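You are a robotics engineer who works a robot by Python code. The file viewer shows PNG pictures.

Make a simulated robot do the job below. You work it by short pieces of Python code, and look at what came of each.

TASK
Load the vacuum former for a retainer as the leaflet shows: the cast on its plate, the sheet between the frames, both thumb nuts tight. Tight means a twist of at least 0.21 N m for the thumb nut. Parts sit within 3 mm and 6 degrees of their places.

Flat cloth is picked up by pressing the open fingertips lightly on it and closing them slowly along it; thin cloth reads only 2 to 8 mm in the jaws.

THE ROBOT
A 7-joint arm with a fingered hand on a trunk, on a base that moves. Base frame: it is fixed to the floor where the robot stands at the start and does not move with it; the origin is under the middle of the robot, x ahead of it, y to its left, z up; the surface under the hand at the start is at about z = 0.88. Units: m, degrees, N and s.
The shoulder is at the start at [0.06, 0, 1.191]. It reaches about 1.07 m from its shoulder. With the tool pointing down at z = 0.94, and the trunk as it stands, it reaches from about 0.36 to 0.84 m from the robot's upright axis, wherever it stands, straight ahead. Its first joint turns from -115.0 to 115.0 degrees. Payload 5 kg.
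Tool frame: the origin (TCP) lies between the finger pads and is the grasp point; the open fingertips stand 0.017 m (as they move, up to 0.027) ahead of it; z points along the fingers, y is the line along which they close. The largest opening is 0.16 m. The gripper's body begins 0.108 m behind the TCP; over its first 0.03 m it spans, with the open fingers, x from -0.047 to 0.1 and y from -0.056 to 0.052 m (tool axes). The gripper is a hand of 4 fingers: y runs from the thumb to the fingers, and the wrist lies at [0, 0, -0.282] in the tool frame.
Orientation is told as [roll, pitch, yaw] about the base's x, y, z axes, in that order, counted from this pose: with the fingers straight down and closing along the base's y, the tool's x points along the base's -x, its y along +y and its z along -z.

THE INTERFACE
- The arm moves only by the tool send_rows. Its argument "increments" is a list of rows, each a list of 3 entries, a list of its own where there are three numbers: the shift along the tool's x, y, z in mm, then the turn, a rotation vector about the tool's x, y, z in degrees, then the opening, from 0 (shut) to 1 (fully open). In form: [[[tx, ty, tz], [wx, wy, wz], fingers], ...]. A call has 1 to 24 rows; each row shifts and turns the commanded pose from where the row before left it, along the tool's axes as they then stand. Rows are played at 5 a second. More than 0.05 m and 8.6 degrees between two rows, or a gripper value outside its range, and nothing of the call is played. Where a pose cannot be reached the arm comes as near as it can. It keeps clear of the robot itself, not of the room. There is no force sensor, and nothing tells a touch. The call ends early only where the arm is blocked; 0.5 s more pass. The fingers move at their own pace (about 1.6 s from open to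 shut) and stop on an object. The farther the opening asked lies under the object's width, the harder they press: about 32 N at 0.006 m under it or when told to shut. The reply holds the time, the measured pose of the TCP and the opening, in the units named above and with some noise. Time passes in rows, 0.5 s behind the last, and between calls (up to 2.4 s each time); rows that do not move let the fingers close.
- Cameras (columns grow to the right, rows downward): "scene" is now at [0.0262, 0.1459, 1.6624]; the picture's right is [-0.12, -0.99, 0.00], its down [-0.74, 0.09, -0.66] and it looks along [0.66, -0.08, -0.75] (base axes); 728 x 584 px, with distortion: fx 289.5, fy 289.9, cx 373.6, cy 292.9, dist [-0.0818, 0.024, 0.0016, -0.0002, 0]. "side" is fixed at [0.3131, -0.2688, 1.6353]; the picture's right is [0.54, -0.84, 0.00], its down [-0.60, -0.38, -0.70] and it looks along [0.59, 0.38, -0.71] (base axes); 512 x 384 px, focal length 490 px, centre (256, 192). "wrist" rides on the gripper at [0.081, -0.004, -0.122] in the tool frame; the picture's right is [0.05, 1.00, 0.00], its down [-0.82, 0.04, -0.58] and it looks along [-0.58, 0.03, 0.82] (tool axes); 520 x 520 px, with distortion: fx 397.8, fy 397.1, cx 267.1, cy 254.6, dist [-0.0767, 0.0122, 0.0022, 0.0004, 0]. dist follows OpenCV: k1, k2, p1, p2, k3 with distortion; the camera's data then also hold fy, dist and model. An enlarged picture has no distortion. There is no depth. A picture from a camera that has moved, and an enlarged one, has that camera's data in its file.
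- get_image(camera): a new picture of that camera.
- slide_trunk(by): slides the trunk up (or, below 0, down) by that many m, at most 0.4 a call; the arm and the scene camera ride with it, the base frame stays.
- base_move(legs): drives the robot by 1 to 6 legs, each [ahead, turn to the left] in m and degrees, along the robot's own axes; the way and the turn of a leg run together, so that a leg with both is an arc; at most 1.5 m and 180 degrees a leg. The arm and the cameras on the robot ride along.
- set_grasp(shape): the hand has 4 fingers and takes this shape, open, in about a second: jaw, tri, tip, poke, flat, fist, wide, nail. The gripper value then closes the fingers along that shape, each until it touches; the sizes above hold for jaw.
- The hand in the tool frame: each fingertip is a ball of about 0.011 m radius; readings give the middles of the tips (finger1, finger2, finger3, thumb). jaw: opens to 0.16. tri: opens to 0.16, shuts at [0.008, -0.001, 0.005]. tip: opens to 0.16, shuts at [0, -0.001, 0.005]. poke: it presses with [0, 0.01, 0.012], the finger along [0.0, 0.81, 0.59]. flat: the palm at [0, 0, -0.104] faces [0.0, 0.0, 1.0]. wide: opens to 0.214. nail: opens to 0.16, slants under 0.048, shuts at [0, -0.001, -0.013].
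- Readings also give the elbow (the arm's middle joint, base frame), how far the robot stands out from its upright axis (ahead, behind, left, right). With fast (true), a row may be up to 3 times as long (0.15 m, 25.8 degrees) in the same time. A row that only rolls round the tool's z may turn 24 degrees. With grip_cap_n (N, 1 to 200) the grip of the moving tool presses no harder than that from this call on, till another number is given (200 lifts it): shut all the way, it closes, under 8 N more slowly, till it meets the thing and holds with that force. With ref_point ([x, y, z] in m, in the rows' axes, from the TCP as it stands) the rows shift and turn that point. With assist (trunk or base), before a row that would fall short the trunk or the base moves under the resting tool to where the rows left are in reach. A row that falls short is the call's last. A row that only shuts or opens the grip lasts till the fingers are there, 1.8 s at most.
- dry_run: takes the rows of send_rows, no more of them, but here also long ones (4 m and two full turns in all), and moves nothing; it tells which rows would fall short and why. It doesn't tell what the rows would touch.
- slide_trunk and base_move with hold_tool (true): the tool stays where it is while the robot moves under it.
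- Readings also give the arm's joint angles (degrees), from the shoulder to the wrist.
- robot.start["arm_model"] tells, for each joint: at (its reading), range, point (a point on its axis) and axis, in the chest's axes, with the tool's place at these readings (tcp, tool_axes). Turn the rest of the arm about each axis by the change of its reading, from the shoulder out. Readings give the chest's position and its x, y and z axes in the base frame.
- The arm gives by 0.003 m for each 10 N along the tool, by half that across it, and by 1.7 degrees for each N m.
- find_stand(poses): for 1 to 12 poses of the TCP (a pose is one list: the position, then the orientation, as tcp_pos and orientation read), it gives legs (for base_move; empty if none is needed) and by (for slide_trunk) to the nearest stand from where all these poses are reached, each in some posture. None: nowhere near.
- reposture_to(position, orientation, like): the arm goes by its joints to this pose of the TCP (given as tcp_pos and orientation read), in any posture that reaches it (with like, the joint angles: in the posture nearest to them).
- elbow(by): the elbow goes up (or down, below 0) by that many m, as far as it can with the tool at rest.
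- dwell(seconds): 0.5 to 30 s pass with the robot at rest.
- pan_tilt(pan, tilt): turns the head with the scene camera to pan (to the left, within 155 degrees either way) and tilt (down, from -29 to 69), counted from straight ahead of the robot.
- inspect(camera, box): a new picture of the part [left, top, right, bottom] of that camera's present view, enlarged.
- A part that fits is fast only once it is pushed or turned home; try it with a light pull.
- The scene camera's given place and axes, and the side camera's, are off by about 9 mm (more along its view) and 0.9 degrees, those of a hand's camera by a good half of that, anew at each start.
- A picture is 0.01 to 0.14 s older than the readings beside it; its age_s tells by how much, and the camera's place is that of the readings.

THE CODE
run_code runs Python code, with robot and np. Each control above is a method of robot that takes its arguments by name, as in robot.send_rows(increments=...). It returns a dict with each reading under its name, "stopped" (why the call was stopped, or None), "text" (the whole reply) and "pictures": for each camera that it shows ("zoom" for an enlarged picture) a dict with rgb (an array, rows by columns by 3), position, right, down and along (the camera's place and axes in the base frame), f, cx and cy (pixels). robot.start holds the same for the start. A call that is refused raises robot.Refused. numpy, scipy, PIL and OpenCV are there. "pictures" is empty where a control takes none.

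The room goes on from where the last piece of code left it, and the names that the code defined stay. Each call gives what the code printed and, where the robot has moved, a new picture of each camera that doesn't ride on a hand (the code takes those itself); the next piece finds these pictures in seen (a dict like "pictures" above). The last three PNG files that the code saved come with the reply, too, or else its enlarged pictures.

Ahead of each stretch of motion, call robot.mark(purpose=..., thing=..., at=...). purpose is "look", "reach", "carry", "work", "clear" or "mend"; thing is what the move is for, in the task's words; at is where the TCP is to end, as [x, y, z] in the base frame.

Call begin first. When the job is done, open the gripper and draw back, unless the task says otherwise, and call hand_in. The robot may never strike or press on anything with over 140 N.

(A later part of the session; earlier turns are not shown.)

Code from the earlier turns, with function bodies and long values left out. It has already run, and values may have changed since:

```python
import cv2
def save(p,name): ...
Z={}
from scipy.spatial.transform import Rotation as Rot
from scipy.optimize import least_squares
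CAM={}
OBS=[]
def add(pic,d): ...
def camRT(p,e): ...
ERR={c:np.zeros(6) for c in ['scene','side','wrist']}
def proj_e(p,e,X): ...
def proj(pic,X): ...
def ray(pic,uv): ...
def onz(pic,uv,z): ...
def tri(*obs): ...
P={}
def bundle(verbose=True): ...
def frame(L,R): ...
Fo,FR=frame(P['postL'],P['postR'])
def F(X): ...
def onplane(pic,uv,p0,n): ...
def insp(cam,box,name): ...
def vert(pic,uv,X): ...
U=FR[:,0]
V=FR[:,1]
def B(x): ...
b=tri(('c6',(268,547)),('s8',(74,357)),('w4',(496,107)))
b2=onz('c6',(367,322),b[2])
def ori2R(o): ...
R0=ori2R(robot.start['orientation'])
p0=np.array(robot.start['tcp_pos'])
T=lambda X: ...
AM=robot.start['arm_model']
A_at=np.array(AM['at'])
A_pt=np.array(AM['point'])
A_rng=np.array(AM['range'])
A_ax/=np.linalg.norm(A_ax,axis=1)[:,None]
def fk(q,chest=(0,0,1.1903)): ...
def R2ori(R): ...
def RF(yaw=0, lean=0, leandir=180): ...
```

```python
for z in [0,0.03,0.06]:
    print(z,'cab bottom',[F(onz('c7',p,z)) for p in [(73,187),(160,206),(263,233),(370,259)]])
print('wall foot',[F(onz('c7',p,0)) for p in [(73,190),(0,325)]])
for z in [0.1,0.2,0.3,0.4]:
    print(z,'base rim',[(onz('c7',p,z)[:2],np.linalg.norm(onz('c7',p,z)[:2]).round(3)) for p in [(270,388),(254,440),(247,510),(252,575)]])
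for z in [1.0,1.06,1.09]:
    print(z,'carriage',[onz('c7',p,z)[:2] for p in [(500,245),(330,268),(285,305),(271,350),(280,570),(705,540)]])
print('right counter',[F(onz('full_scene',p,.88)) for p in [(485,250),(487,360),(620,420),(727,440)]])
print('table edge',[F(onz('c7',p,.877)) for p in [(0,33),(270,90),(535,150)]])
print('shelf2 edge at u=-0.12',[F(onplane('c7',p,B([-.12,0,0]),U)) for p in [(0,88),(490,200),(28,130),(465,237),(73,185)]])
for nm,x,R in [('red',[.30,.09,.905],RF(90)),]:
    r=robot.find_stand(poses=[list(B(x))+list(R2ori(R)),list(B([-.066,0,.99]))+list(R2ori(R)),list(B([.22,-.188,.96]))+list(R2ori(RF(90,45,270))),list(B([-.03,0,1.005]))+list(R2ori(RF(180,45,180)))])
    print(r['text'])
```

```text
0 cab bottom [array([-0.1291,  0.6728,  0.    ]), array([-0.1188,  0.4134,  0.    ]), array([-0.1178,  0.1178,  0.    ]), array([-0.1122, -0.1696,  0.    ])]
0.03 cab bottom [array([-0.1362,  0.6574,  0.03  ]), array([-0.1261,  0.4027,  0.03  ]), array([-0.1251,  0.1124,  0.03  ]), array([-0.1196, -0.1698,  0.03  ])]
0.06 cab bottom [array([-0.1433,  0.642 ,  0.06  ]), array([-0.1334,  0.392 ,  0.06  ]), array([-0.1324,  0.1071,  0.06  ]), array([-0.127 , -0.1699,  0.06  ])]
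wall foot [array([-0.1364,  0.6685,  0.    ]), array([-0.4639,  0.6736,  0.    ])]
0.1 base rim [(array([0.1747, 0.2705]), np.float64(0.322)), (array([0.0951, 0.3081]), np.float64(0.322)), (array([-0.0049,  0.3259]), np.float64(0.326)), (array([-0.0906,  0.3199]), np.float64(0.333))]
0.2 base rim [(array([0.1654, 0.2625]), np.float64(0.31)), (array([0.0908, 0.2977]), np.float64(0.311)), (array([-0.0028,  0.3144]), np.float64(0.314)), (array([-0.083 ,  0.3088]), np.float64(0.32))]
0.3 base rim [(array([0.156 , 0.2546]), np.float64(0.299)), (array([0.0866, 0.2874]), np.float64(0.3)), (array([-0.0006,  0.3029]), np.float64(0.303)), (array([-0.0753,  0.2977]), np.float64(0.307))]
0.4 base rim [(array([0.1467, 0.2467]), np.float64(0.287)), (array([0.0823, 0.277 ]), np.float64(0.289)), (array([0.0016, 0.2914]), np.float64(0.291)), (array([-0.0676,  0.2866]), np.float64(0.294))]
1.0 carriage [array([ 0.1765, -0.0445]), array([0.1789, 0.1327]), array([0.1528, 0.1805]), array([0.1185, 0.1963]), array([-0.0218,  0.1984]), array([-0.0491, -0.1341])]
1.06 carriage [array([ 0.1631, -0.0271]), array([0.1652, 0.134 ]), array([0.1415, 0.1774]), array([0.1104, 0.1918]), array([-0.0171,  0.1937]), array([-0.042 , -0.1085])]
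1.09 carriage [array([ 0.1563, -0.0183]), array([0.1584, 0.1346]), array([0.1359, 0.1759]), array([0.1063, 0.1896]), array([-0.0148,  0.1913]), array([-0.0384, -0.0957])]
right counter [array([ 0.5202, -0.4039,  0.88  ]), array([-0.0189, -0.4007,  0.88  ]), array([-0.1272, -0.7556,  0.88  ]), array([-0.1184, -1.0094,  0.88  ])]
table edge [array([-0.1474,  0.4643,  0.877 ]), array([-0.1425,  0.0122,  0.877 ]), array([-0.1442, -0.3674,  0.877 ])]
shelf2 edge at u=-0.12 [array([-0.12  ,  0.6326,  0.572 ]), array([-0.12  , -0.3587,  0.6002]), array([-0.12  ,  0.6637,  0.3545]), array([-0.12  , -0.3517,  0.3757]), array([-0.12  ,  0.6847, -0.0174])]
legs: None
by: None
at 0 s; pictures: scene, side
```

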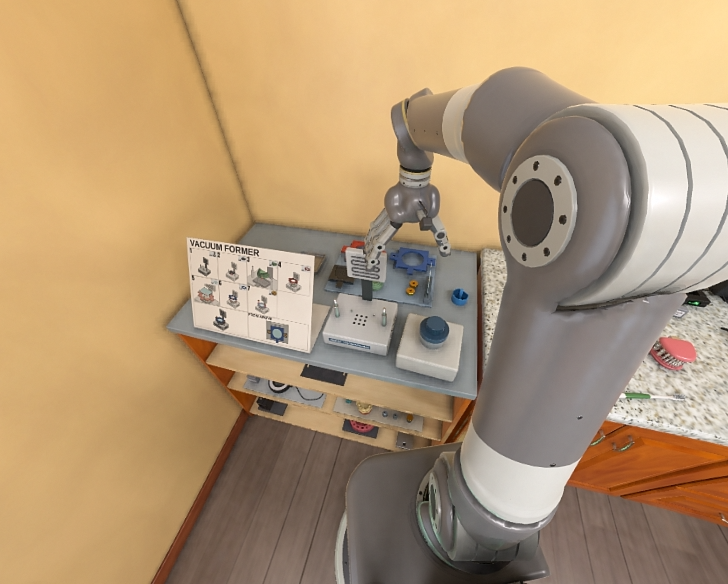

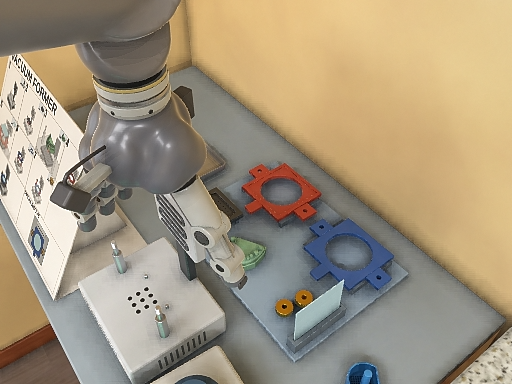

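```python
def ik(p,R,q0,stand,trunk=1.1903,j3=None,w=0.02):
    # stand: x,y,heading(deg) in base frame
    Rb=Rot.from_euler('z',stand[2],degrees=True).as_matrix(); tb=np.array([stand[0],stand[1],0])
    pl=Rb.T@(p-tb); Rl=Rb.T@R
    j3=q0[2] if j3 is None else j3
    def res(q):
        a,b,_=fk(q,(0,0,trunk))
        return np.r_[(a-pl)*1000,Rot.from_matrix(b@Rl.T).as_rotvec()*300,(q[2]-j3)*w]
    s=least_squares(res,np.clip(q0,A_rng[:,0]+.1,A_rng[:,1]-.1),bounds=(A_rng[:,0],A_rng[:,1]))
    pts=fk(s.x,(0,0,trunk))[2]@Rb.T+tb
    return s.x,np.linalg.norm(s.fun[:6]),pts
st=B([-.474,-.185,0]); stand=[st[0],st[1],0]; print(stand)
KEY=[('plate',[.207,.13,.905],RF(90)),('plateP',[-.015,0,.945],RF(90)),('cast',[.225,.03,.895],RF(90)),('red',[.30,.09,.905],RF(90)),('redP',[-.066,0,.99],RF(90)),('blue',[.30,-.11,.905],RF(90)),
('sheet',[.22,-.188,.963],RF(90,52,270)),('sheetP',[-.033,0,1.003],RF(180,38,180)),('nut',[.197,-.13,.897],RF(90)),('nutL20',[0,.075,1.015],RF(20)),('nutL120',[0,.075,1.015],RF(120)),('nutR170',[0,-.075,1.015],RF(170)),('nutR-60',[0,-.075,1.015],RF(-60))]
for tr in [1.19,1.28,1.37]:
  for nm,x,R in KEY:
    out=[]
    for q0 in [[0,30,0,90,-27,88,-150],[0,30,0,90,27,-88,-40]]:
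        q,e,pts=ik(B(x),R,np.array(q0,float),stand,tr,j3=0); out.append(f"{np.round(q).astype(int)} e={e:.1f}")
    print(tr,nm.ljust(8),' | '.join(out))
print('cup',F(onz('c3',(665,470),.92)),vert('full_side',(363,384),B([.208,-.302,.9])))
```

```text
[np.float64(0.07064631834757429), np.float64(0.12309810635432168), 0]
1.19 plate    [  -3   56    1   68  -19   66 -172] e=0.0 | [  -4   56    0   68 -162  -66   43] e=0.0
1.19 plateP   [  -1   22    0  124  -10   39 -168] e=0.0 | [  -8   23   -9  124 -164  -39   27] e=0.0
1.19 cast     [  13   55   13   74  -30   62 -172] e=0.0 | [   5   54    0   74 -164  -61   33] e=0.0
1.19 red      [  19   80   60   40  -88   95 -172] e=1.2 | [   2   71    0   39 -156  -83   43] e=0.0
1.19 redP     [  -4   12    0  131  -11   43 -166] e=0.0 | [ -16   12  -14  131 -164  -43   32] e=0.0
1.19 blue     [  45   75   63   63  -90   87 -172] e=11.6 | [  17   61    0   58 -160  -72   24] e=0.0
1.19 sheet    [  85  104  100   90  -90   86 -172] e=76.5 | [  42   59    0   69 -103  -96  -13] e=0.0
1.19 sheetP   [ -12    7    5  147 -104   27 -147] e=20.9 | [-13   7   4 147  90 -27  47] e=20.9
1.19 nut      [  38   51   30   88  -46   58 -172] e=0.0 | [  17   47   -2   88 -164  -53   16] e=0.0
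1.19 nutL20   [ -8  20   0 114 -14  54 -95] e=0.0 | [ -8  20   0 114 -14  54 -95] e=0.0
1.19 nutL120  [  34   29   51  114  -45   60 -172] e=0.0 | [ -12   20   -4  114 -164  -54   13] e=0.0
1.19 nutR170  [  66   29   70  143  -90   38 -172] e=122.3 | [   2   14   -8  123 -164  -50  -57] e=0.0
1.19 nutR-60  [  9  14   0 123 -13  50 -31] e=0.0 | [  64   26   63  123  164  -57 -155] e=0.0
1.28 plate    [  -4   64    0   66  -15   58 -170] e=0.0 | [  -4   64    0   66 -164  -58   40] e=0.0
1.28 plateP   [  -1   34    0  124   -6   25 -164] e=0.0 | [  -6   35   -6  124 -164  -26   20] e=0.0
1.28 cast     [   9   63    8   71  -24   54 -172] e=0.0 | [   4   63   -2   71 -164  -53   30] e=0.0
1.28 red      [  14   84   43   35  -70   83 -172] e=0.1 | [   2   79    0   35 -158  -77   41] e=0.0
1.28 redP     [  -4   24    0  132   -7   27 -162] e=0.0 | [ -12   25   -9  132 -164  -28   24] e=0.0
1.28 blue     [  42   82   59   58  -90   81 -172] e=4.7 | [  17   69    0   56 -163  -64   22] e=0.0
1.28 sheet    [  85  106   92   89  -90   77 -172] e=87.2 | [  42   69    0   65 -104  -92  -19] e=0.0
1.28 sheetP   [ -15   26    2  147 -140   37 -112] e=19.6 | [ -7  26  10 147  62 -40  84] e=19.7
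1.28 nut      [  31   58   19   86  -38   47 -172] e=0.0 | [  16   56   -3   86 -164  -44   12] e=0.0
1.28 nutL20   [ -8  29   0 116 -10  40 -91] e=0.0 | [ -8  29   0 116 -10  40 -91] e=0.0
1.28 nutL120  [  14   32   27  116  -35   43 -172] e=0.0 | [ -14   30   -6  116 -164  -40    5] e=0.0
1.28 nutR170  [  46   31   44  139  -90   27 -172] e=82.2 | [   2   25   -9  125 -164  -35  -65] e=0.0
1.28 nutR-60  [  9  24   0 125  -9  35 -27] e=0.0 | [  9  24   0 125  -9  35 -27] e=0.0
1.37 plate    [  -4   75    0   60  -14   53 -169] e=0.0 | [  -5   75   -2   60 -164  -53   38] e=0.0
1.37 plateP   [  -1   48    0  120   -4   14 -162] e=0.0 | [  -4   48   -4  120 -164  -15   15] e=0.0
1.37 cast     [   7   73    5   65  -20   48 -172] e=0.0 | [   3   73   -2   65 -164  -48   28] e=0.0
1.37 red      [  13   97   59   26  -89   83 -172] e=4.3 | [   2   95    0   17 -157  -81   42] e=0.0
1.37 redP     [  -4   38    0  130   -3   13 -158] e=0.0 | [  -8   38   -4  130 -164  -14   17] e=0.0
1.37 blue     [  39   91   57   51  -90   75 -172] e=4.4 | [  17   80    0   49 -164  -60   20] e=0.0
1.37 sheet    [  85  109   84   87  -90   68 -172] e=99.9 | [  42   80    0   57 -104  -89  -23] e=0.0
1.37 sheetP   [ -16   44    0  146 -163   54  -96] e=0.0 | [-16  44   0 146  46 -54 113] e=0.0
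1.37 nut      [  27   68   14   81  -33   40 -172] e=0.0 | [  16   67   -4   81 -164  -38    9] e=0.0
1.37 nutL20   [ -8  41   0 115  -7  28 -88] e=0.0 | [ -8  41   0 115  -7  28 -88] e=0.0
1.37 nutL120  [   2   41   12  115  -26   30 -172] e=0.0 | [ -13   41   -6  115 -164  -29    0] e=0.0
1.37 nutR170  [  32   40   26  133  -90   20 -172] e=48.4 | [   4   37   -6  124 -164  -22  -72] e=0.0
1.37 nutR-60  [  9  37   0 124  -5  22 -24] e=0.0 | [  21   38   13  124  163  -23 -172] e=0.0
cup [ 0.1792 -0.2729  0.92  ] 0.8946992544645046
at 0 s; pictures: none, as the robot has not moved
```

```python
from scipy.spatial.transform import Slerp
from scipy.ndimage import gaussian_filter1d
print('pot base',[F(onz('full_scene',p,.945)) for p in [(408,314),(464,325),(458,372),(397,357)]], F(tri(('full_scene',(408,314)),('full_side',(217,347)))))
print('cup rim',[F(onz('w0',p,.915)) for p in [(39,172),(91,175),(65,153),(66,199)]],[F(onz('full_scene',p,.915)) for p in [(452,294),(468,295),(460,289),(460,300)]])
def sdbox(X,lo,hi):
    lo=np.array(lo);hi=np.array(hi);d=np.maximum(lo-X,X-hi); return np.linalg.norm(np.maximum(d,0),axis=1)+np.minimum(d.max(1),0)
def sdcyl(X,c,r,z0,z1):
    d=np.c_[np.linalg.norm(X[:,:2]-c,axis=1)-r,np.maximum(z0-X[:,2],X[:,2]-z1)]; return np.linalg.norm(np.maximum(d,0),axis=1)+np.minimum(d.max(1),0)
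def sdleaf(X):
    a=np.array([-.1194,0,.881]); e=np.array([.1549,0,.2616]); L=np.linalg.norm(e); e=e/L; n=np.array([-e[2],0,e[0]])
    Y=np.c_[(X-a)@e,X[:,1],(X-a)@n]; return sdbox(Y,[0,.1317,-.003],[L,.56,.001])
OBST={'heater':lambda X:sdbox(X,[.075,-.062,1.037],[.095,.062,1.152]),'coil':lambda X:sdbox(X,[.070,-.048,1.05],[.08,.048,1.14]),
'column':lambda X:sdbox(X,[.081,-.016,.9],[.097,.016,1.04]),'former':lambda X:sdbox(X,[-.075,-.102,.8],[.098,.102,.937]),
'postL':lambda X:np.minimum(sdcyl(X,[0,.075],.008,.9,.986),sdcyl(X,[0,.075],.004,.9,1.016)),'postR':lambda X:np.minimum(sdcyl(X,[0,-.075],.008,.9,.986),sdcyl(X,[0,-.075],.004,.9,1.016)),
'leaf':sdleaf,'pot':lambda X:np.minimum(np.minimum(sdbox(X,[-.12,-.325,.8],[.06,-.13,.95]),sdcyl(X,[-.028,-.222],.052,.9,1.0)),sdcyl(X,[-.028,-.222],.032,.9,1.028)),
'cup':lambda X:sdcyl(X,[.208,-.302],.037,.8,.925),'holder':lambda X:sdbox(X,[.157,-.202,.8],[.279,-.179,.905]),'sheet':lambda X:sdbox(X,[.169,-.19,.8],[.271,-.186,.982]),
'table':lambda X:sdbox(X,[-.145,-2,.5],[.6,.7,.884]),'wall':lambda X:.5-X[:,0]}
def seg(a,b,r,n=5): return [np.r_[np.array(a)*(1-s)+np.array(b)*s,r] for s in np.linspace(0,1,n)]
def handpts(w,shape='jaw',tipz=.008):
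    S=[]
    def finger(x,y0,z0,yt,zt,L,sg):
        a=np.array([x,y0,z0]);b=np.array([x,yt,zt]);c=np.linalg.norm(b-a);bul=.8*np.sqrt(max((L/2)**2-(c/2)**2,0))
        d=(b-a)/c;n=sg*np.array([0,d[2],-d[1]]);m=(a+b)/2+n*bul
        return seg(a,m,.0135)+seg(m,b,.012)[:-1]+[np.r_[b,.011]]
    for x in [.03,0,-.03]:
        if shape=='tip' and x!=0: S+=finger(x,.04,-.113,.124,-.013,.131,1)
        else: S+=finger(x,.04,-.113,w/2+.011,tipz,.131,1)
    S+=finger(0,-.043,-.11,-w/2-.013,tipz-.002,.126,-1)
    for x in [-.027,0,.027]:
        for y in [-.036,-.002,.032]:
            for z in [-.128,-.15]: S.append(np.array([x,y,z,.02]))
    S+=seg([.04,-.004,-.14],[.084,-.004,-.135],.016)+[np.array([.083,-.004,-.127,.017]),np.array([.086,-.004,-.145,.017])]
    S+=seg([0,0,-.17],[0,0,-.282],.042)+[np.array([0,0,-.282,.055])]
    return np.array(S)
def clear(p,R,w,shape='jaw',skip=(),extra=None,elbow=None,tipz=.008):
    S=handpts(w,shape,tipz)
    if extra is not None: S=np.r_[S,extra]
    X=S[:,:3]@R.T+p; r=S[:,3]
    if elbow is not None:
        wr=p-R[:,2]*.282; A=np.array([np.r_[wr*(1-s)+elbow*s,.05+.02*s] for s in np.linspace(0,1,12)]); X=np.r_[X,A[:,:3]]; r=np.r_[r,A[:,3]]
    X=F(X); return {k:float((f(X)-r).min()) for k,f in OBST.items() if k not in skip}
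def worst(d,n=3): return ' '.join(f"{k}:{v*1000:.0f}" for k,v in sorted(d.items(),key=lambda kv:kv[1])[:n])
for nm,x,R in KEY:
    q,e,pts=ik(B(x),R,np.array([0,30,-12,90,-150,-70,30.]),stand,1.19,j3=-12)
    w={'plate':.12,'plateP':.115,'cast':.07,'red':.06,'redP':.06,'blue':.06,'sheet':.11,'sheetP':.11}.get(nm,.03)
    print(nm,np.round(q),round(e,1),worst(clear(B(x),R,w,'tip' if 'sheet' in nm else 'jaw',elbow=pts[3]),5))
for y in range(-20,181,10): print(y,'L',worst(clear(B([0,.075,1.021]),RF(y),.034,skip=['postL']),2),'| R',worst(clear(B([0,-.075,1.021]),RF(y),.034,skip=['postR']),2))
```

```text
pot base [array([ 0.0503, -0.1412,  0.945 ]), array([ 0.0469, -0.3146,  0.945 ]), array([-0.1156, -0.3046,  0.945 ]), array([-0.1075, -0.1359,  0.945 ])] [ 0.0537 -0.1419  0.9391]
cup rim [array([ 0.2096, -0.3268,  0.915 ]), array([ 0.1886, -0.2686,  0.915 ]), array([ 0.1735, -0.3015,  0.915 ]), array([ 0.2326, -0.2913,  0.915 ])] [array([ 0.1967, -0.275 ,  0.915 ]), array([ 0.2048, -0.3299,  0.915 ]), array([ 0.2274, -0.3014,  0.915 ]), array([ 0.1749, -0.3035,  0.915 ])]
plate [ -11.   57.  -12.   68. -150.  -66.   37.] 0.0 table:2 former:26 heater:40 coil:60 leaf:74
plateP [ -12.   23.  -12.  124. -162.  -39.   25.] 0.0 former:-9 column:10 heater:20 coil:22 postR:40
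cast [  -3.   55.  -12.   74. -151.  -62.   26.] 0.0 table:-8 heater:35 column:52 former:52 coil:53
red [  -2.   71.  -12.   39. -144.  -84.   40.] 0.0 table:2 heater:25 coil:39 leaf:92 wall:124
redP [ -16.   12.  -14.  131. -164.  -43.   32.] 0.0 former:36 postR:58 postL:58 coil:60 heater:65
blue [  11.   61.  -12.   58. -148.  -72.   19.] 0.0 table:2 holder:28 sheet:33 heater:63 coil:84
sheet [  36.   60.  -12.   69.  -91. -103.  -14.] 0.0 sheet:5 pot:25 cup:34 holder:42 table:52
sheetP [ -88.   24.  -76.  147. -164.    1.  -66.] 20.9 postR:13 postL:14 pot:34 former:49 leaf:50
nut [  10.   47.  -12.   88. -154.  -54.    9.] 0.0 table:-6 holder:7 sheet:14 former:34 heater:53
nutL20 [ -19.   20.  -12.  114. -160.  -54.  109.] 0.0 leaf:-10 postL:11 coil:13 heater:17 column:54
nutL120 [ -19.   20.  -12.  114. -160.  -54.    9.] 0.0 leaf:1 coil:8 postL:11 heater:11 former:59
nutR170 [  -2.   14.  -12.  123. -163.  -50.  -59.] 0.0 heater:6 postR:11 coil:17 pot:51 former:59
nutR-60 [  -2.   14.  -12.  123. -163.  -50.  171.] 0.0 heater:6 postR:11 coil:11 column:41 former:59
-20 L leaf:-12 coil:29 | R coil:10 heater:15
-10 L leaf:-6 coil:29 | R coil:18 heater:23
0 L leaf:-9 coil:24 | R coil:24 heater:28
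10 L leaf:-9 coil:18 | R heater:29 coil:30
20 L leaf:-11 coil:14 | R coil:29 heater:29
30 L leaf:-13 coil:11 | R heater:26 coil:29
40 L leaf:-10 heater:11 | R heater:19 coil:26
50 L leaf:-9 heater:12 | R heater:14 coil:20
60 L leaf:-2 coil:9 | R heater:11 coil:14
70 L leaf:3 coil:6 | R coil:12 heater:12
80 L heater:7 leaf:9 | R coil:12 heater:15
90 L heater:10 leaf:10 | R heater:10 coil:15
100 L leaf:5 coil:12 | R heater:7 coil:10
110 L leaf:2 coil:12 | R coil:6 heater:9
120 L leaf:3 coil:9 | R coil:9 heater:14
130 L coil:-1 heater:2 | R heater:12 coil:14
140 L heater:-8 coil:-8 | R heater:11 coil:12
150 L heater:-16 coil:-9 | R coil:11 heater:14
160 L heater:-21 coil:-9 | R coil:14 heater:17
170 L heater:-14 leaf:-7 | R heater:6 coil:18
180 L leaf:-10 heater:0 | R heater:-8 coil:8
at 0 s; pictures: none, as the robot has not moved
```

```python
robot.mark(purpose='reach',thing='plate',at=list(B([.207,.13,.91])))
r=robot.base_move(legs=[[-0.02,69]])
print(r['text'])
insp('side',[180,170,265,234],'s9')
insp('side',[205,222,285,282],'s10')
insp('side',[100,130,230,280],'s11')
```

```text
time: 3.4
tcp_pos: [0.1799, 0.4985, 1.2158]
orientation: [0.1, -0.1, 68.7]
grip_width: 0.1598
shape: jaw
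fingertips: [[0.03, 0.0897, 0.0065], [0.0, 0.0895, 0.0062], [-0.0298, 0.09, 0.0055], [0.0001, -0.0921, 0.0039]]
joint angles: [8.6, 8.6, 9.9, 97.6, -27.4, 88.1, -114.1]
elbow: [0.0497, 0.1307, 1.5682]
trunk travel left (down, up): [-0.8, 0.19]
robot x, y, heading: [-0.0148, -0.0091, 68.7]
stands out: [0.606, 0.302, 0.345, 0.345]
chest position: [-0.0147, -0.011, 1.1908]
chest axes: [[0.3632, 0.9317, -0.0003], [-0.9317, 0.3632, 0.0002], [0.0002, 0.0002, 1.0]]
head pan, tilt: [-7.2, 48.5]
at 3 s; pictures: scene, side, s9.png, s10.png, s11.png
```

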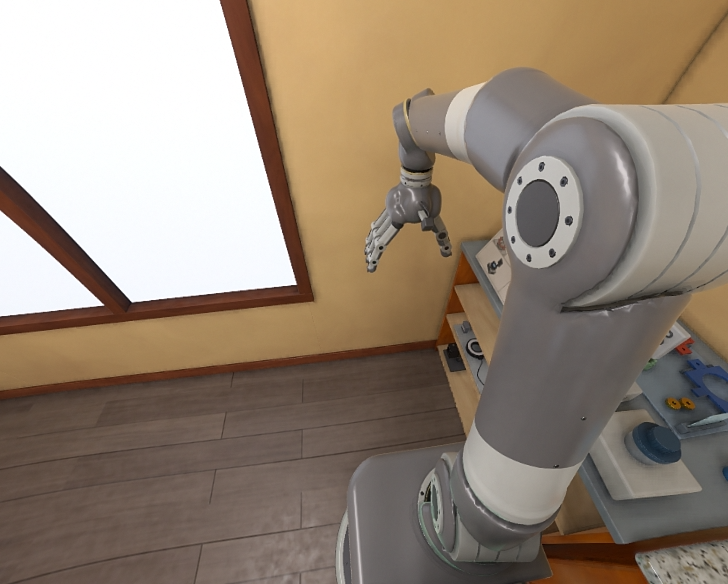

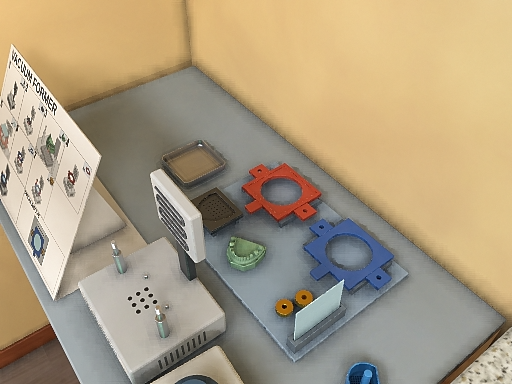

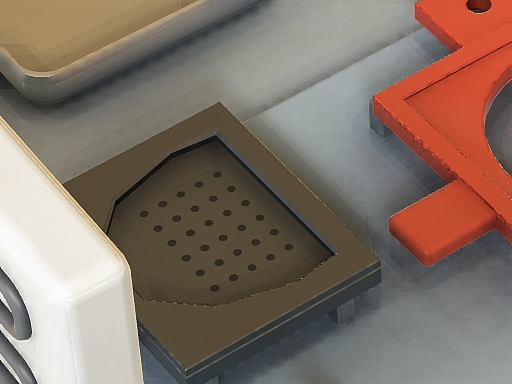

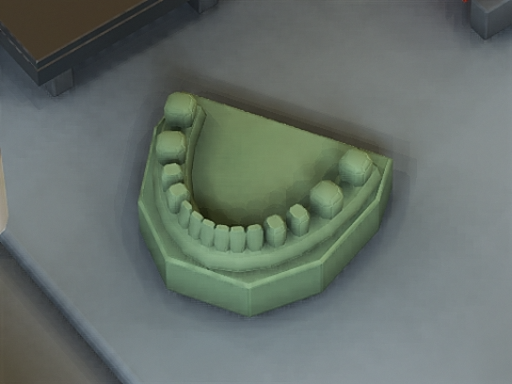

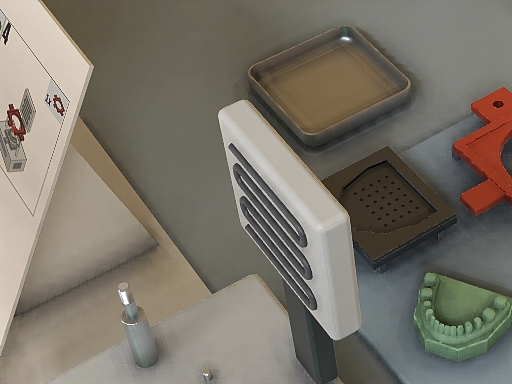

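```python
add('s9',dict(pBL=(219,102),pBR=(380,261),pFR=(186,372)))
add('c2',dict(pBL=(183,266),pFR=(347,420)))
print(F(tri(('s9',(219,102)),('c2',(183,266)))),F(tri(('s9',(186,372)),('c2',(347,420)))))
z=.904
print('plate',[F(onz('s9',p,z)) for p in [(219,102),(380,261),(186,372)]])
X=onz('s9',(380,261),z); print('layers',[vert('s9',p,X) for p in [(381,269),(381,283)]])
print('pocket',[F(onz('s9',p,z)) for p in [(217,131),(337,256),(174,154),(114,204),(107,232),(137,297),(213,306),(290,286)]])
print('pocket floor',vert('s9',(217,141),onz('s9',(217,131),z)))
X=onz('c2',(125,390),z); print('c2 layers',F(X),[vert('c2',p,X) for p in [(126,396),(128,408)]])
X=onz('c2',(192,458),.900); print('tab',F(X),vert('c2',(193,471),X))
zc=.894
pts=[(168,260),(248,286),(323,262),(381,198),(392,160),(138,200),(156,130),(198,96)]
print('cast base top',[F(onz('s10',p,zc)) for p in pts])
print('cast bottom',vert('s10',(248,316),onz('s10',(248,286),zc)),vert('s10',(168,288),onz('s10',(168,260),zc)))
print('cast tri',F(tri(('s10',(392,160)),('w3',(152,193)))),F(tri(('s10',(248,286)),('w3',(183,73)))),F(tri(('s10',(323,262)),('w3',(150,103)))))
print('molar',F(tri(('s10',(356,162)),('w3',(160,183)))),F(tri(('s10',(326,193)),('w3',(163,160)))))
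print('leaf top R',F(tri(('s11',(93,66)),('c6',(291,77)))))
print('heater',F(tri(('s11',(222,109)),('c2',(285,135)))),F(tri(('s11',(245,101)),('c2',(297,112)))),F(tri(('s11',(346,213)),('c2',(645,161)))),F(tri(('s11',(334,228)),('c2',(640,180)))))
```

```text
[0.2588 0.1776 0.9055] [0.1823 0.0798 0.9067]
plate [array([0.2598, 0.1793, 0.904 ]), array([0.2619, 0.0834, 0.904 ]), array([0.183 , 0.0813, 0.904 ])]
layers [np.float64(0.8999516340700259), np.float64(0.8928374726188525)]
pocket [array([0.2513, 0.1676, 0.904 ]), array([0.2515, 0.0939, 0.904 ]), array([0.2331, 0.1671, 0.904 ]), array([0.2037, 0.1591, 0.904 ]), array([0.1949, 0.1494, 0.904 ]), array([0.1875, 0.1184, 0.904 ]), array([0.2056, 0.1   , 0.904 ]), array([0.2312, 0.0921, 0.904 ])]
pocket floor 0.8990046527392822
c2 layers [0.1812 0.1765 0.904 ] [np.float64(0.9004867531904845), np.float64(0.8934093815036419)]
tab [0.1537 0.1381 0.9   ] 0.8923841111052322
cast base top [array([0.1775, 0.0033, 0.894 ]), array([ 0.1909, -0.0182,  0.894 ]), array([ 0.2135, -0.0242,  0.894 ]), array([ 0.2412, -0.0157,  0.894 ]), array([ 0.2525, -0.0062,  0.894 ]), array([0.1827, 0.0267, 0.894 ]), array([0.2019, 0.0455, 0.894 ]), array([0.2197, 0.0488, 0.894 ])]
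cast bottom 0.8791352779557247 0.8802227600942469
cast tri [ 0.2531 -0.0056  0.8934] [ 0.1882 -0.0194  0.8916] [ 0.2102 -0.0261  0.8918]
molar [ 0.2369 -0.0089  0.9071] [ 0.2218 -0.0144  0.91  ]
leaf top R [0.0347 0.1313 1.1435]
heater [0.0803 0.0547 1.1409] [0.0955 0.0557 1.1381] [ 0.095  -0.058   1.1403] [ 0.0865 -0.0592  1.1377]
at 3 s; pictures: none, as the robot has not moved
```

```python
cur=[-0.0147,-0.010,68.7]
Rb=Rot.from_euler('z',cur[2],degrees=True).as_matrix()
pl=np.array([0.62,0.01,1.225]); Rl=RF(90)
q,e,pts=ik(pl,Rl,np.array([0,30,-15,90,-150,-70,30.]),[0,0,0],1.19,j3=-15); print(q,e)
pw=Rb@pl+[cur[0],cur[1],0]; Rw=Rb@Rl
print(pw,R2ori(Rw))
r=robot.reposture_to(position=list(pw),orientation=list(R2ori(Rw)),like=list(q))
print(r['text'])
```

```text
[ -12.2742   20.0336  -15.       81.2458 -146.1818  -95.0638   47.0839] 2.987951194521198e-12
[0.2012 0.5713 1.225 ] [  0.      0.    137.469]
time: 11.1
tcp_pos: [0.2011, 0.5714, 1.2253]
orientation: [-0.1, -0.4, 137.4]
grip_width: 0.1598
shape: jaw
fingertips: [[0.03, 0.0897, 0.0065], [0.0, 0.0895, 0.0062], [-0.0298, 0.09, 0.0055], [0.0001, -0.0921, 0.0039]]
joint angles: [-14.9, 20.3, -18.6, 81.4, -144.8, -94.7, 45.9]
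elbow: [0.0398, 0.2123, 1.5404]
trunk travel left (down, up): [-0.8, 0.19]
robot x, y, heading: [-0.0148, -0.0091, 68.6]
stands out: [0.726, 0.302, 0.345, 0.345]
chest position: [-0.0149, -0.0113, 1.1907]
chest axes: [[0.3642, 0.9313, 0.0], [-0.9313, 0.3642, 0.0001], [0.0001, -0.0001, 1.0]]
head pan, tilt: [-7.2, 48.5]
at 11 s; pictures: scene, side
```

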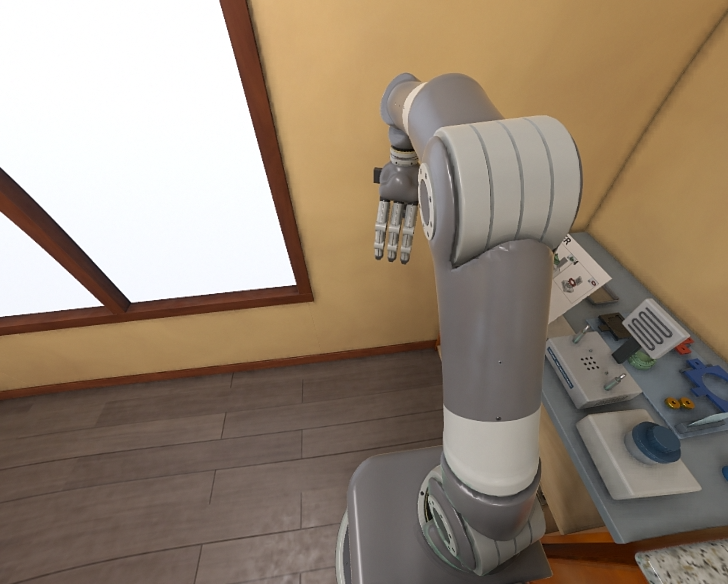

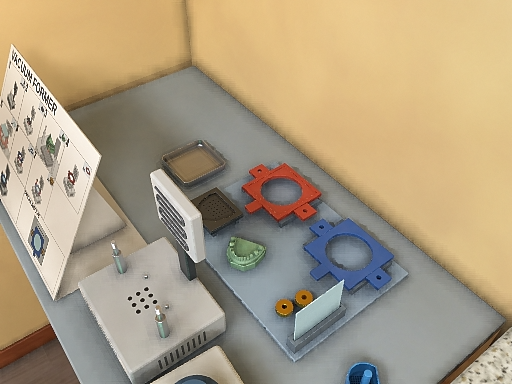

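```python
def rows_between(p,R,poses,g=1.0):
    rows=[]
    for i,(p1,R1) in enumerate(poses):
        gi=g[i] if hasattr(g,'__len__') else g
        rows.append([list(map(float,R.T@(p1-p)*1000)),list(map(float,Rot.from_matrix(R.T@R1).as_rotvec(degrees=True))),float(gi)]); p,R=p1,R1
    return rows
pc,Rc=pw.copy(),Rw.copy()
def emu(seq,standF,head=0):
    s=B([standF[0],standF[1],0]); Rs=Rot.from_euler('z',head,degrees=True).as_matrix()
    M=Rb@Rs.T
    poses=[(M@(B(x)-s)+[cur[0],cur[1],0],M@R) for x,R in seq]
    print(robot.dry_run(increments=rows_between(pc,Rc,poses))['text'])
sF=(-.474,-.185)
emu([([.207,.13,1.2],RF(90)),([.207,.13,.905],RF(90)),([.207,.13,1.2],RF(90)),([-.04,0,1.2],RF(90)),([-.015,0,.95],RF(90)),([-.04,0,1.2],RF(90)),([.215,.01,1.2],RF(121)),([.215,.01,.895],RF(121)),([.215,.01,1.0],RF(121)),([.3,.09,1.0],RF(90)),([.3,.09,.905],RF(90)),([.3,-.15,1.05],RF(90)),([-.066,-.1,1.06],RF(90)),([-.066,0,.99],RF(90))],sF)
for al in [50,60]:
    emu([([0,-.15,1.15],RF(90,20,270)),([.22,-.188,1.05],RF(90,al,270)),([.22,-.188,.966],RF(90,al,270)),([.22,-.188,1.08],RF(90,al,270)),([0,-.17,1.13],RF(135,0,180)),([-.033,0,1.06],RF(180,90-al,180)),([-.033,0,1.003],RF(180,90-al,180))],sF)
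```

```text
every row is in reach
fingertips at the last pose, as now bent (base frame): [[0.086, 0.329, 0.984], [0.064, 0.349, 0.984], [0.042, 0.37, 0.984], [0.187, 0.484, 0.986]]
would fall short: row 6, 7 (row 6: joint 4 at its end (1 is at the shoulder); short by 0.027 m and 9.0 degrees; the last pose is in reach with the trunk moved by -0.15 m; with assist the robot looks for a place from which the rows are in reach)
fingertips at the last pose, as now bent (base frame): [[0.232, 0.399, 1.018], [0.216, 0.382, 0.998], [0.201, 0.365, 0.979], [0.081, 0.504, 1.0]]
every row is in reach
fingertips at the last pose, as now bent (base frame): [[0.233, 0.401, 1.013], [0.215, 0.382, 0.998], [0.198, 0.362, 0.983], [0.081, 0.504, 1.0]]
at 11 s; pictures: scene, side
```

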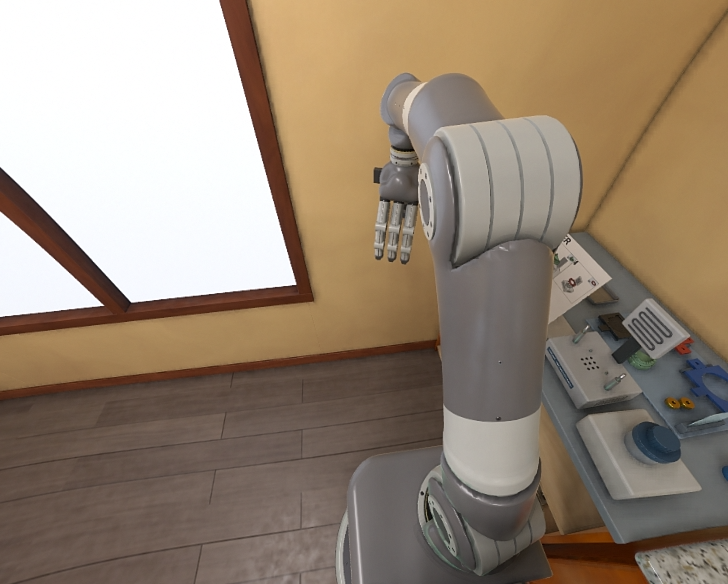

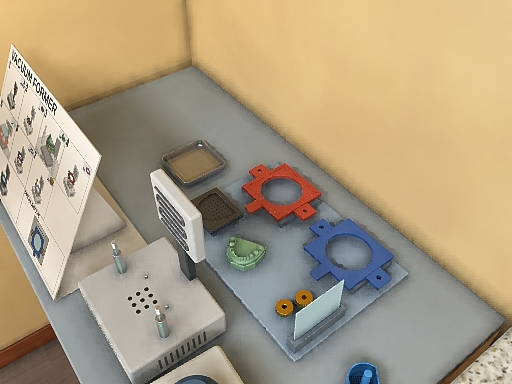

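```python
print(F([cur[0],cur[1],0]))
r=robot.base_move(legs=[[0.11,0],[0.055,-68.7]])
print(r['text'])
print(F(r['tcp_pos']),F(r['chest position']))
Z['w5']=robot.get_image(camera='wrist')['pictures']['wrist']; CAM['w5']='wrist'; save(Z['w5'],'w5.png')
```

```text
[-0.5054 -0.34    0.    ]
time: 15.5
tcp_pos: [0.6883, 0.1294, 1.2261]
orientation: [-0.1, -0.4, 68.7]
grip_width: 0.1598
shape: jaw
fingertips: [[0.03, 0.0897, 0.0065], [0.0, 0.0895, 0.0062], [-0.0298, 0.09, 0.0055], [0.0001, -0.0921, 0.0039]]
joint angles: [-14.8, 20.3, -18.7, 81.4, -144.7, -94.8, 45.8]
elbow: [0.2956, 0.1528, 1.5407]
trunk travel left (down, up): [-0.8, 0.19]
robot x, y, heading: [0.0697, 0.1202, 0.1]
stands out: [0.726, 0.302, 0.345, 0.345]
chest position: [0.0666, 0.1211, 1.1918]
chest axes: [[1.0, -0.002, 0.0001], [0.002, 1.0, 0.0001], [-0.0001, -0.0001, 1.0]]
head pan, tilt: [-7.2, 48.5]
[0.0995 0.0445 1.2261] [-0.477  -0.1883  1.1918]
at 16 s; pictures: scene, side, w5.png
```

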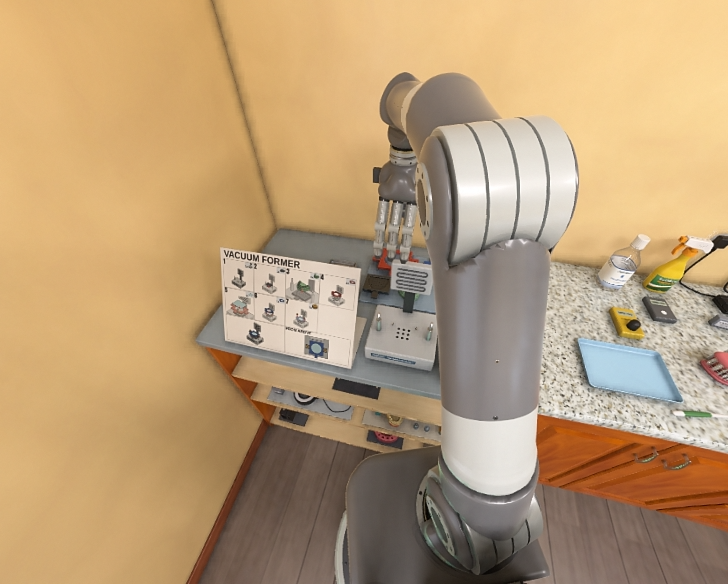

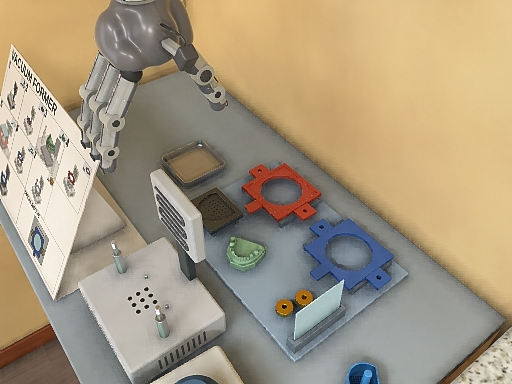

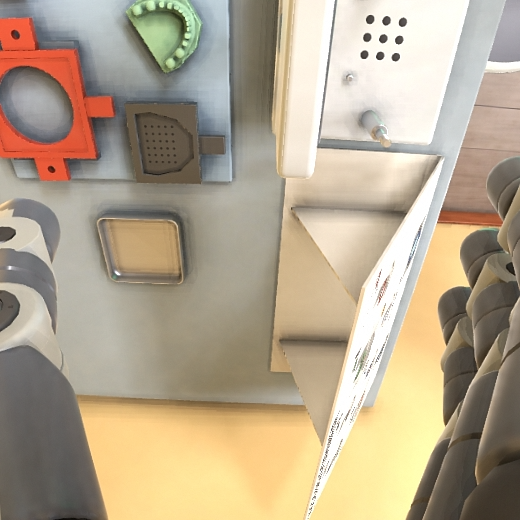

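```python
for i in range(5):
    r=robot.get_image(camera='wrist'); p=r['pictures']['wrist']; print(p['position'],p['along'],p['right'],r.get('tcp_pos'),r.get('orientation'))
insp('wrist',[110,0,240,190],'w6')
insp('wrist',[0,10,150,190],'w7')
insp('wrist',[300,0,460,170],'w8')
```

```text
[0.6617 0.0528 1.3476] [ 0.1847  0.5501 -0.8144] [-0.9492  0.3149 -0.0026] None None
[0.6617 0.0528 1.3476] [ 0.1847  0.5501 -0.8144] [-0.9492  0.3149 -0.0026] None None
[0.6617 0.0528 1.3476] [ 0.1847  0.5501 -0.8144] [-0.9492  0.3149 -0.0026] None None
[0.6617 0.0528 1.3476] [ 0.1847  0.5501 -0.8144] [-0.9492  0.3149 -0.0026] None None
[0.6617 0.0528 1.3476] [ 0.1847  0.5501 -0.8144] [-0.9492  0.3149 -0.0026] None None
at 16 s; pictures: w6.png, w7.png, w8.png
```

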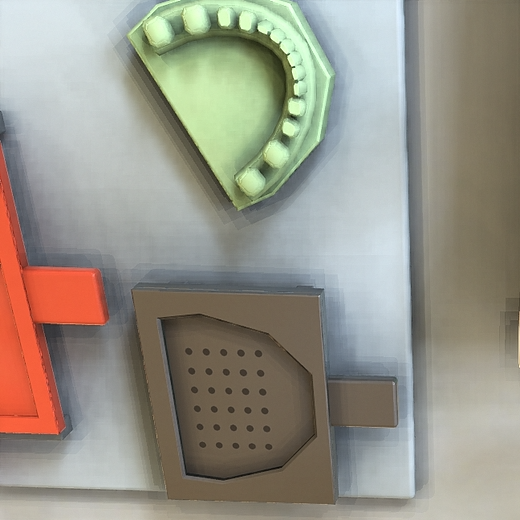

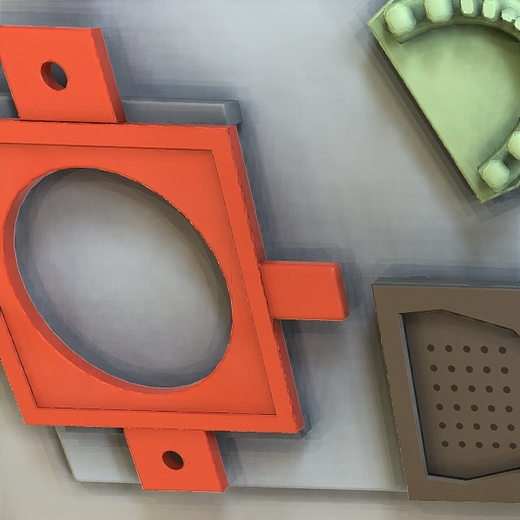

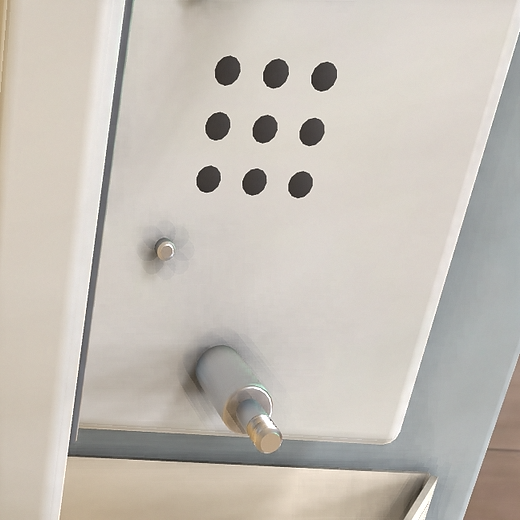

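```python
def blob(pic,uv,r,dark=True):
    g=Z[pic]['rgb'].astype(float).mean(2); uv=np.array(uv,float)
    for it in range(3):
        yy,xx=np.mgrid[0:g.shape[0],0:g.shape[1]]; d=np.hypot(xx-uv[0],yy-uv[1]); m=d<=r
        bg=np.median(g[(d>r*.85)&m]); fg=np.median(g[d<=r*.25]); w=np.clip(((g-bg)/(fg-bg)-.3)/.4,0,1)*m
        uv=np.array([(w*xx).sum(),(w*yy).sum()])/w.sum()
    return uv
add('w8',dict(hBR=(227,70),hMR=(275,73),hFR=(323,76),hBM=(217,126),hMM=(264,129),hFM=(312,132),hBL=(208,179),hML=(254,182),hFL=(300,184),pinL=(166,252),postL=(270,442)))
add('w7',dict(rR=(54,75),rL=(173,460),rFR=(229,125),rFL=(297,432),qFR=(213,150),qFL=(275,414),qBL=(37,408)))
add('s5',dict(qBL=(276,62),qBR=(450,209),qFR=(240,335),qFL=(70,171),rL=(139,86),rR=(389,305),rFR=(238,355),rFL=(42,170)))
add('w6',dict(pBR=(132,289),pFR=(321,294),pFL=(333,504),pBL=(168,499),dBR=(189,352),dFR=(258,353),dBL=(202,444),dFL=(268,446),cBR=(128,35),cBL=(236,207)))
add('s9',dict(dBL=(217,174),dFL=(144,214),dBR=(288,247),dFR=(214,288)))
add('s10',dict(cBR=(392,160))); add('w3',dict(cBR=(152,193)))
add('c2',dict(pFL=(125,390)))
OBS=[o for o in OBS if not (o[0]=='s1' and o[1] in('rFR','rFL','rL','rR'))]
RB={'c1':15,'w1':15,'s3':9,'w8':21,'w6':7,'s9':8}
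OBS=[(p,k,blob(p,uv,RB[p]) if k[0] in 'hd' and p in RB else uv) for p,k,uv in OBS]
STOP={}
def stopkey(pic): return (CAM[pic],)+tuple(np.round(Z[pic]['position'],4))
def err_of(pic): return ERR[CAM[pic]]+STOP.get(stopkey(pic),0)
def proj(pic,X): return proj_e(Z[pic],err_of(pic),X)
def ray(pic,uv):
    p=Z[pic]; R,t=camRT(p,err_of(pic))
    if 'dist' in p:
        K=np.array([[p['f'],0,p['cx']],[0,p.get('fy',p['f']),p['cy']],[0,0,1]])
        u=cv2.undistortPoints(np.array([[uv]],float),K,np.array(p['dist']))[0,0]
    else: u=(np.array(uv,float)-[p['cx'],p['cy']])/p['f']
    d=R@np.r_[u,1]; return t,d/np.linalg.norm(d)
LEVEL=[['hBL','hBM','hBR','hML','hMM','hMR','hFL','hFM','hFR'],['postL','postR'],['pinL','pinR'],['rL','rR','bL','bR','bBL','bBR','bFL','bFR'],['rBL','rBR','rFL','rFR','qBL','qFL','qFR'],['pBL','pBR','pFL','pFR'],['dBL','dBR','dFL','dFR'],['nutF','nutN']]
def bundle(show=None):
    ids=[k for k in dict.fromkeys(o[1] for o in OBS) if sum(o[1]==k for o in OBS)>1]
    X0=np.array([P[k] if k in P else tri(*[(o[0],o[2]) for o in OBS if o[1]==k]) for k in ids])
    cams=list(ERR); sig={'scene':(.006,.009),'side':(.006,.009),'wrist':(.003,.005)}
    pics=list(dict.fromkeys(o[0] for o in OBS)); stops=list(dict.fromkeys(stopkey(p) for p in pics if CAM[p]!='side'))
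    G={p:([ids.index(o[1]) for o in OBS if o[0]==p and o[1] in ids],np.array([o[2] for o in OBS if o[0]==p and o[1] in ids]),np.array([.35 if o[1][0] in 'hd' else 1.2 for o in OBS if o[0]==p and o[1] in ids])) for p in pics}
    n0=18+6*len(stops); SK={p:stopkey(p) for p in pics}; LV=[[ids.index(k) for k in L if k in ids] for L in LEVEL]
    def res(v):
        E={c:v[6*i:6*i+6] for i,c in enumerate(cams)}; S={k:v[18+6*i:24+6*i] for i,k in enumerate(stops)}; X=v[n0:].reshape(-1,3); r=[]
        for p in pics:
            ii,uv,sg=G[p]
            if len(ii): r.append(((proj_e(Z[p],E[CAM[p]]+S.get(SK[p],0),X[ii])-uv)/sg[:,None]).ravel())
        for c in cams: r.append(E[c][:3]/sig[c][0]); r.append(E[c][3:]/sig[c][1])
        for k in stops: r.append(S[k][:3]/.0005); r.append(S[k][3:]/.0015)
        for L in LV:
            if len(L)>1: r.append((X[L,2]-X[L,2].mean())/.0003)
        return np.concatenate(r)
    s=least_squares(res,np.r_[np.concatenate([ERR[c] for c in cams]),np.concatenate([STOP.get(k,np.zeros(6)) for k in stops]),X0.ravel()],loss='soft_l1',f_scale=2,x_scale=0.001,max_nfev=30)
    for i,c in enumerate(cams): ERR[c]=s.x[6*i:6*i+6]
    for i,k in enumerate(stops): STOP[k]=s.x[18+6*i:24+6*i]
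    for k,x in zip(ids,s.x[n0:].reshape(-1,3)): P[k]=x
    C=np.linalg.inv(s.jac.T@s.jac); sd=np.sqrt(np.diag(C))
    for i,c in enumerate(cams): print(c,ERR[c][:3]*1000,np.degrees(ERR[c][3:]),'sd',(sd[6*i:6*i+3]*1000).round(1))
    for k in stops: print(' stop',k[0],(STOP[k][:3]*1000).round(2),np.degrees(STOP[k][3:]).round(2))
    for j,k in enumerate(ids):
        if show is None or k in show: print(k,F(P[k]),'sd',(sd[n0+3*j:n0+3*j+3]*1000).round(1),[round(float(np.linalg.norm(proj(o[0],P[k])[0]-o[2])),1) for o in OBS if o[1]==k])
bundle()
```

```text
scene [-0.2526 -0.4365  6.3706] [ 0.8809 -0.1254  0.4894] sd [2.4 3.1 4.5]
side [-2.1601  1.0246 -5.2614] [-0.0975  0.0411  0.0404] sd [3.1 2.8 4.1]
wrist [-0.9439 -1.0105 -1.083 ] [ 0.5123 -0.0868 -0.3432] sd [1.7 1.9 2.3]
 stop scene [-0.   -0.    0.04] [ 0.02 -0.    0.01]
 stop wrist [ 0.02 -0.13  0.11] [ 0.05  0.   -0.01]
 stop wrist [-0.05  0.1  -0.14] [-0.01 -0.01 -0.01]
postL [-0.0028  0.0708  1.0168] sd [1.2 1.  4.2] [0.7, 0.6, 1.7, 1.4]
postR [-0.0025 -0.0785  1.0167] sd [1.1 1.3 4.2] [0.6, 0.4, 0.4]
pinL [0.0234 0.0328 0.9452] sd [1.3 1.1 4.7] [0.6, 0.6, 1.1, 1.5]
pinR [ 0.0232 -0.04    0.9452] sd [1.3 1.2 4.7] [0.6, 0.5, 0.7]
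hBL [0.012  0.0115 0.9391] sd [1.2 1.  4.7] [0.1, 0.1, 0.1, 0.0]
hBM [ 0.0121 -0.0036  0.9391] sd [1.2 1.  4.7] [0.0, 0.1, 0.1, 0.0]
hBR [ 0.0121 -0.0187  0.939 ] sd [1.2 1.1 4.7] [0.0, 0.2, 0.1, 0.1]
hML [-0.0031  0.0115  0.9391] sd [1.1 1.  4.7] [0.0, 0.1, 0.0, 0.1]
hMM [-0.0031 -0.0036  0.9391] sd [1.1 1.  4.7] [0.0, 0.0, 0.0, 0.0]
hMR [-0.003  -0.0188  0.9391] sd [1.1 1.1 4.7] [0.1, 0.0, 0.0, 0.1]
hFL [-0.0182  0.0115  0.9391] sd [1.1 1.  4.7] [0.0, 0.2, 0.1, 0.1]
hFM [-0.0182 -0.0037  0.9391] sd [1.1 1.  4.7] [0.0, 0.1, 0.1, 0.1]
hFR [-0.0182 -0.0188  0.9391] sd [1.1 1.  4.7] [0.1, 0.1, 0.1, 0.0]
bL [ 0.3607 -0.0404  0.9048] sd [3.5 2.5 5.2] [0.9, 1.3, 0.3]
bR [ 0.3642 -0.19    0.9048] sd [3.4 3.3 5.2] [0.3, 0.8, 0.6]
nutF [ 0.2322 -0.1392  0.9002] sd [2.6 2.4 5.2] [0.2, 0.3, 0.8]
nutN [ 0.193  -0.1335  0.9002] sd [2.3 2.3 5.2] [0.3, 0.2, 0.4]
bBL [ 0.4193 -0.0543  0.9048] sd [4.  2.8 5.2] [0.3, 0.9, 0.7]
bBR [ 0.4225 -0.1728  0.9048] sd [3.8 3.4 5.2] [0.1, 0.5, 0.4]
bFL [ 0.2999 -0.0581  0.9048] sd [3.  2.3 5.2] [0.9, 1.5, 1.4]
bFR [ 0.3042 -0.1756  0.9048] sd [2.9 2.9 5.2] [1.1, 1.3, 0.1]
shB [ 0.2658 -0.1894  0.9836] sd [2.8 2.9 4.7] [0.7, 0.8, 0.4]
rBL [0.4175 0.146  0.9062] sd [4.4 2.3 5.2] [0.1, 1.1, 0.7]
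rBR [0.4206 0.0277 0.9062] sd [4.1 2.5 5.2] [0.3, 0.4]
rR [0.3629 0.011  0.9049] sd [3.6 2.3 5.2] [0.5, 0.6, 0.9]
rL [0.3591 0.1606 0.9048] sd [3.9 2.1 5.2] [0.7, 0.9, 0.7, 0.5]
rFR [0.3021 0.0237 0.9062] sd [3.2 2.  5.2] [2.1, 1.5, 1.3]
rFL [0.2996 0.1432 0.9061] sd [3.4 1.9 5.2] [2.3, 0.4, 0.8]
pBL [0.2542 0.1725 0.9067] sd [3.2 1.8 5.1] [0.3, 0.9, 0.5]
pBR [0.2565 0.078  0.9067] sd [2.9 1.7 5.1] [0.4, 0.5]
pFR [0.1785 0.0757 0.9068] sd [2.4 1.5 5.1] [0.2, 2.9, 1.7]
qFR [0.3094 0.0321 0.9061] sd [3.2 2.  5.2] [1.1, 1.5]
qFL [0.308  0.1361 0.9062] sd [3.5 1.9 5.2] [1.0, 1.1]
qBL [0.411  0.1385 0.9061] sd [4.3 2.3 5.2] [0.9, 1.0]
pFL [0.1764 0.1708 0.9066] sd [2.6 1.7 5.1] [0.9, 1.2]
dBR [0.237  0.1035 0.9039] sd [2.8 1.7 5.1] [0.1, 0.1]
dFR [0.2068 0.1027 0.904 ] sd [2.6 1.6 5.1] [0.1, 0.1]
dBL [0.2359 0.1458 0.9039] sd [2.9 1.7 5.1] [0.1, 0.1]
dFL [0.2058 0.1451 0.904 ] sd [2.7 1.6 5.1] [0.0, 0.0]
cBR [ 0.247  -0.0113  0.8979] sd [2.7 1.9 5.2] [0.7, 0.7, 1.8]
at 16 s; pictures: none, as the robot has not moved
```

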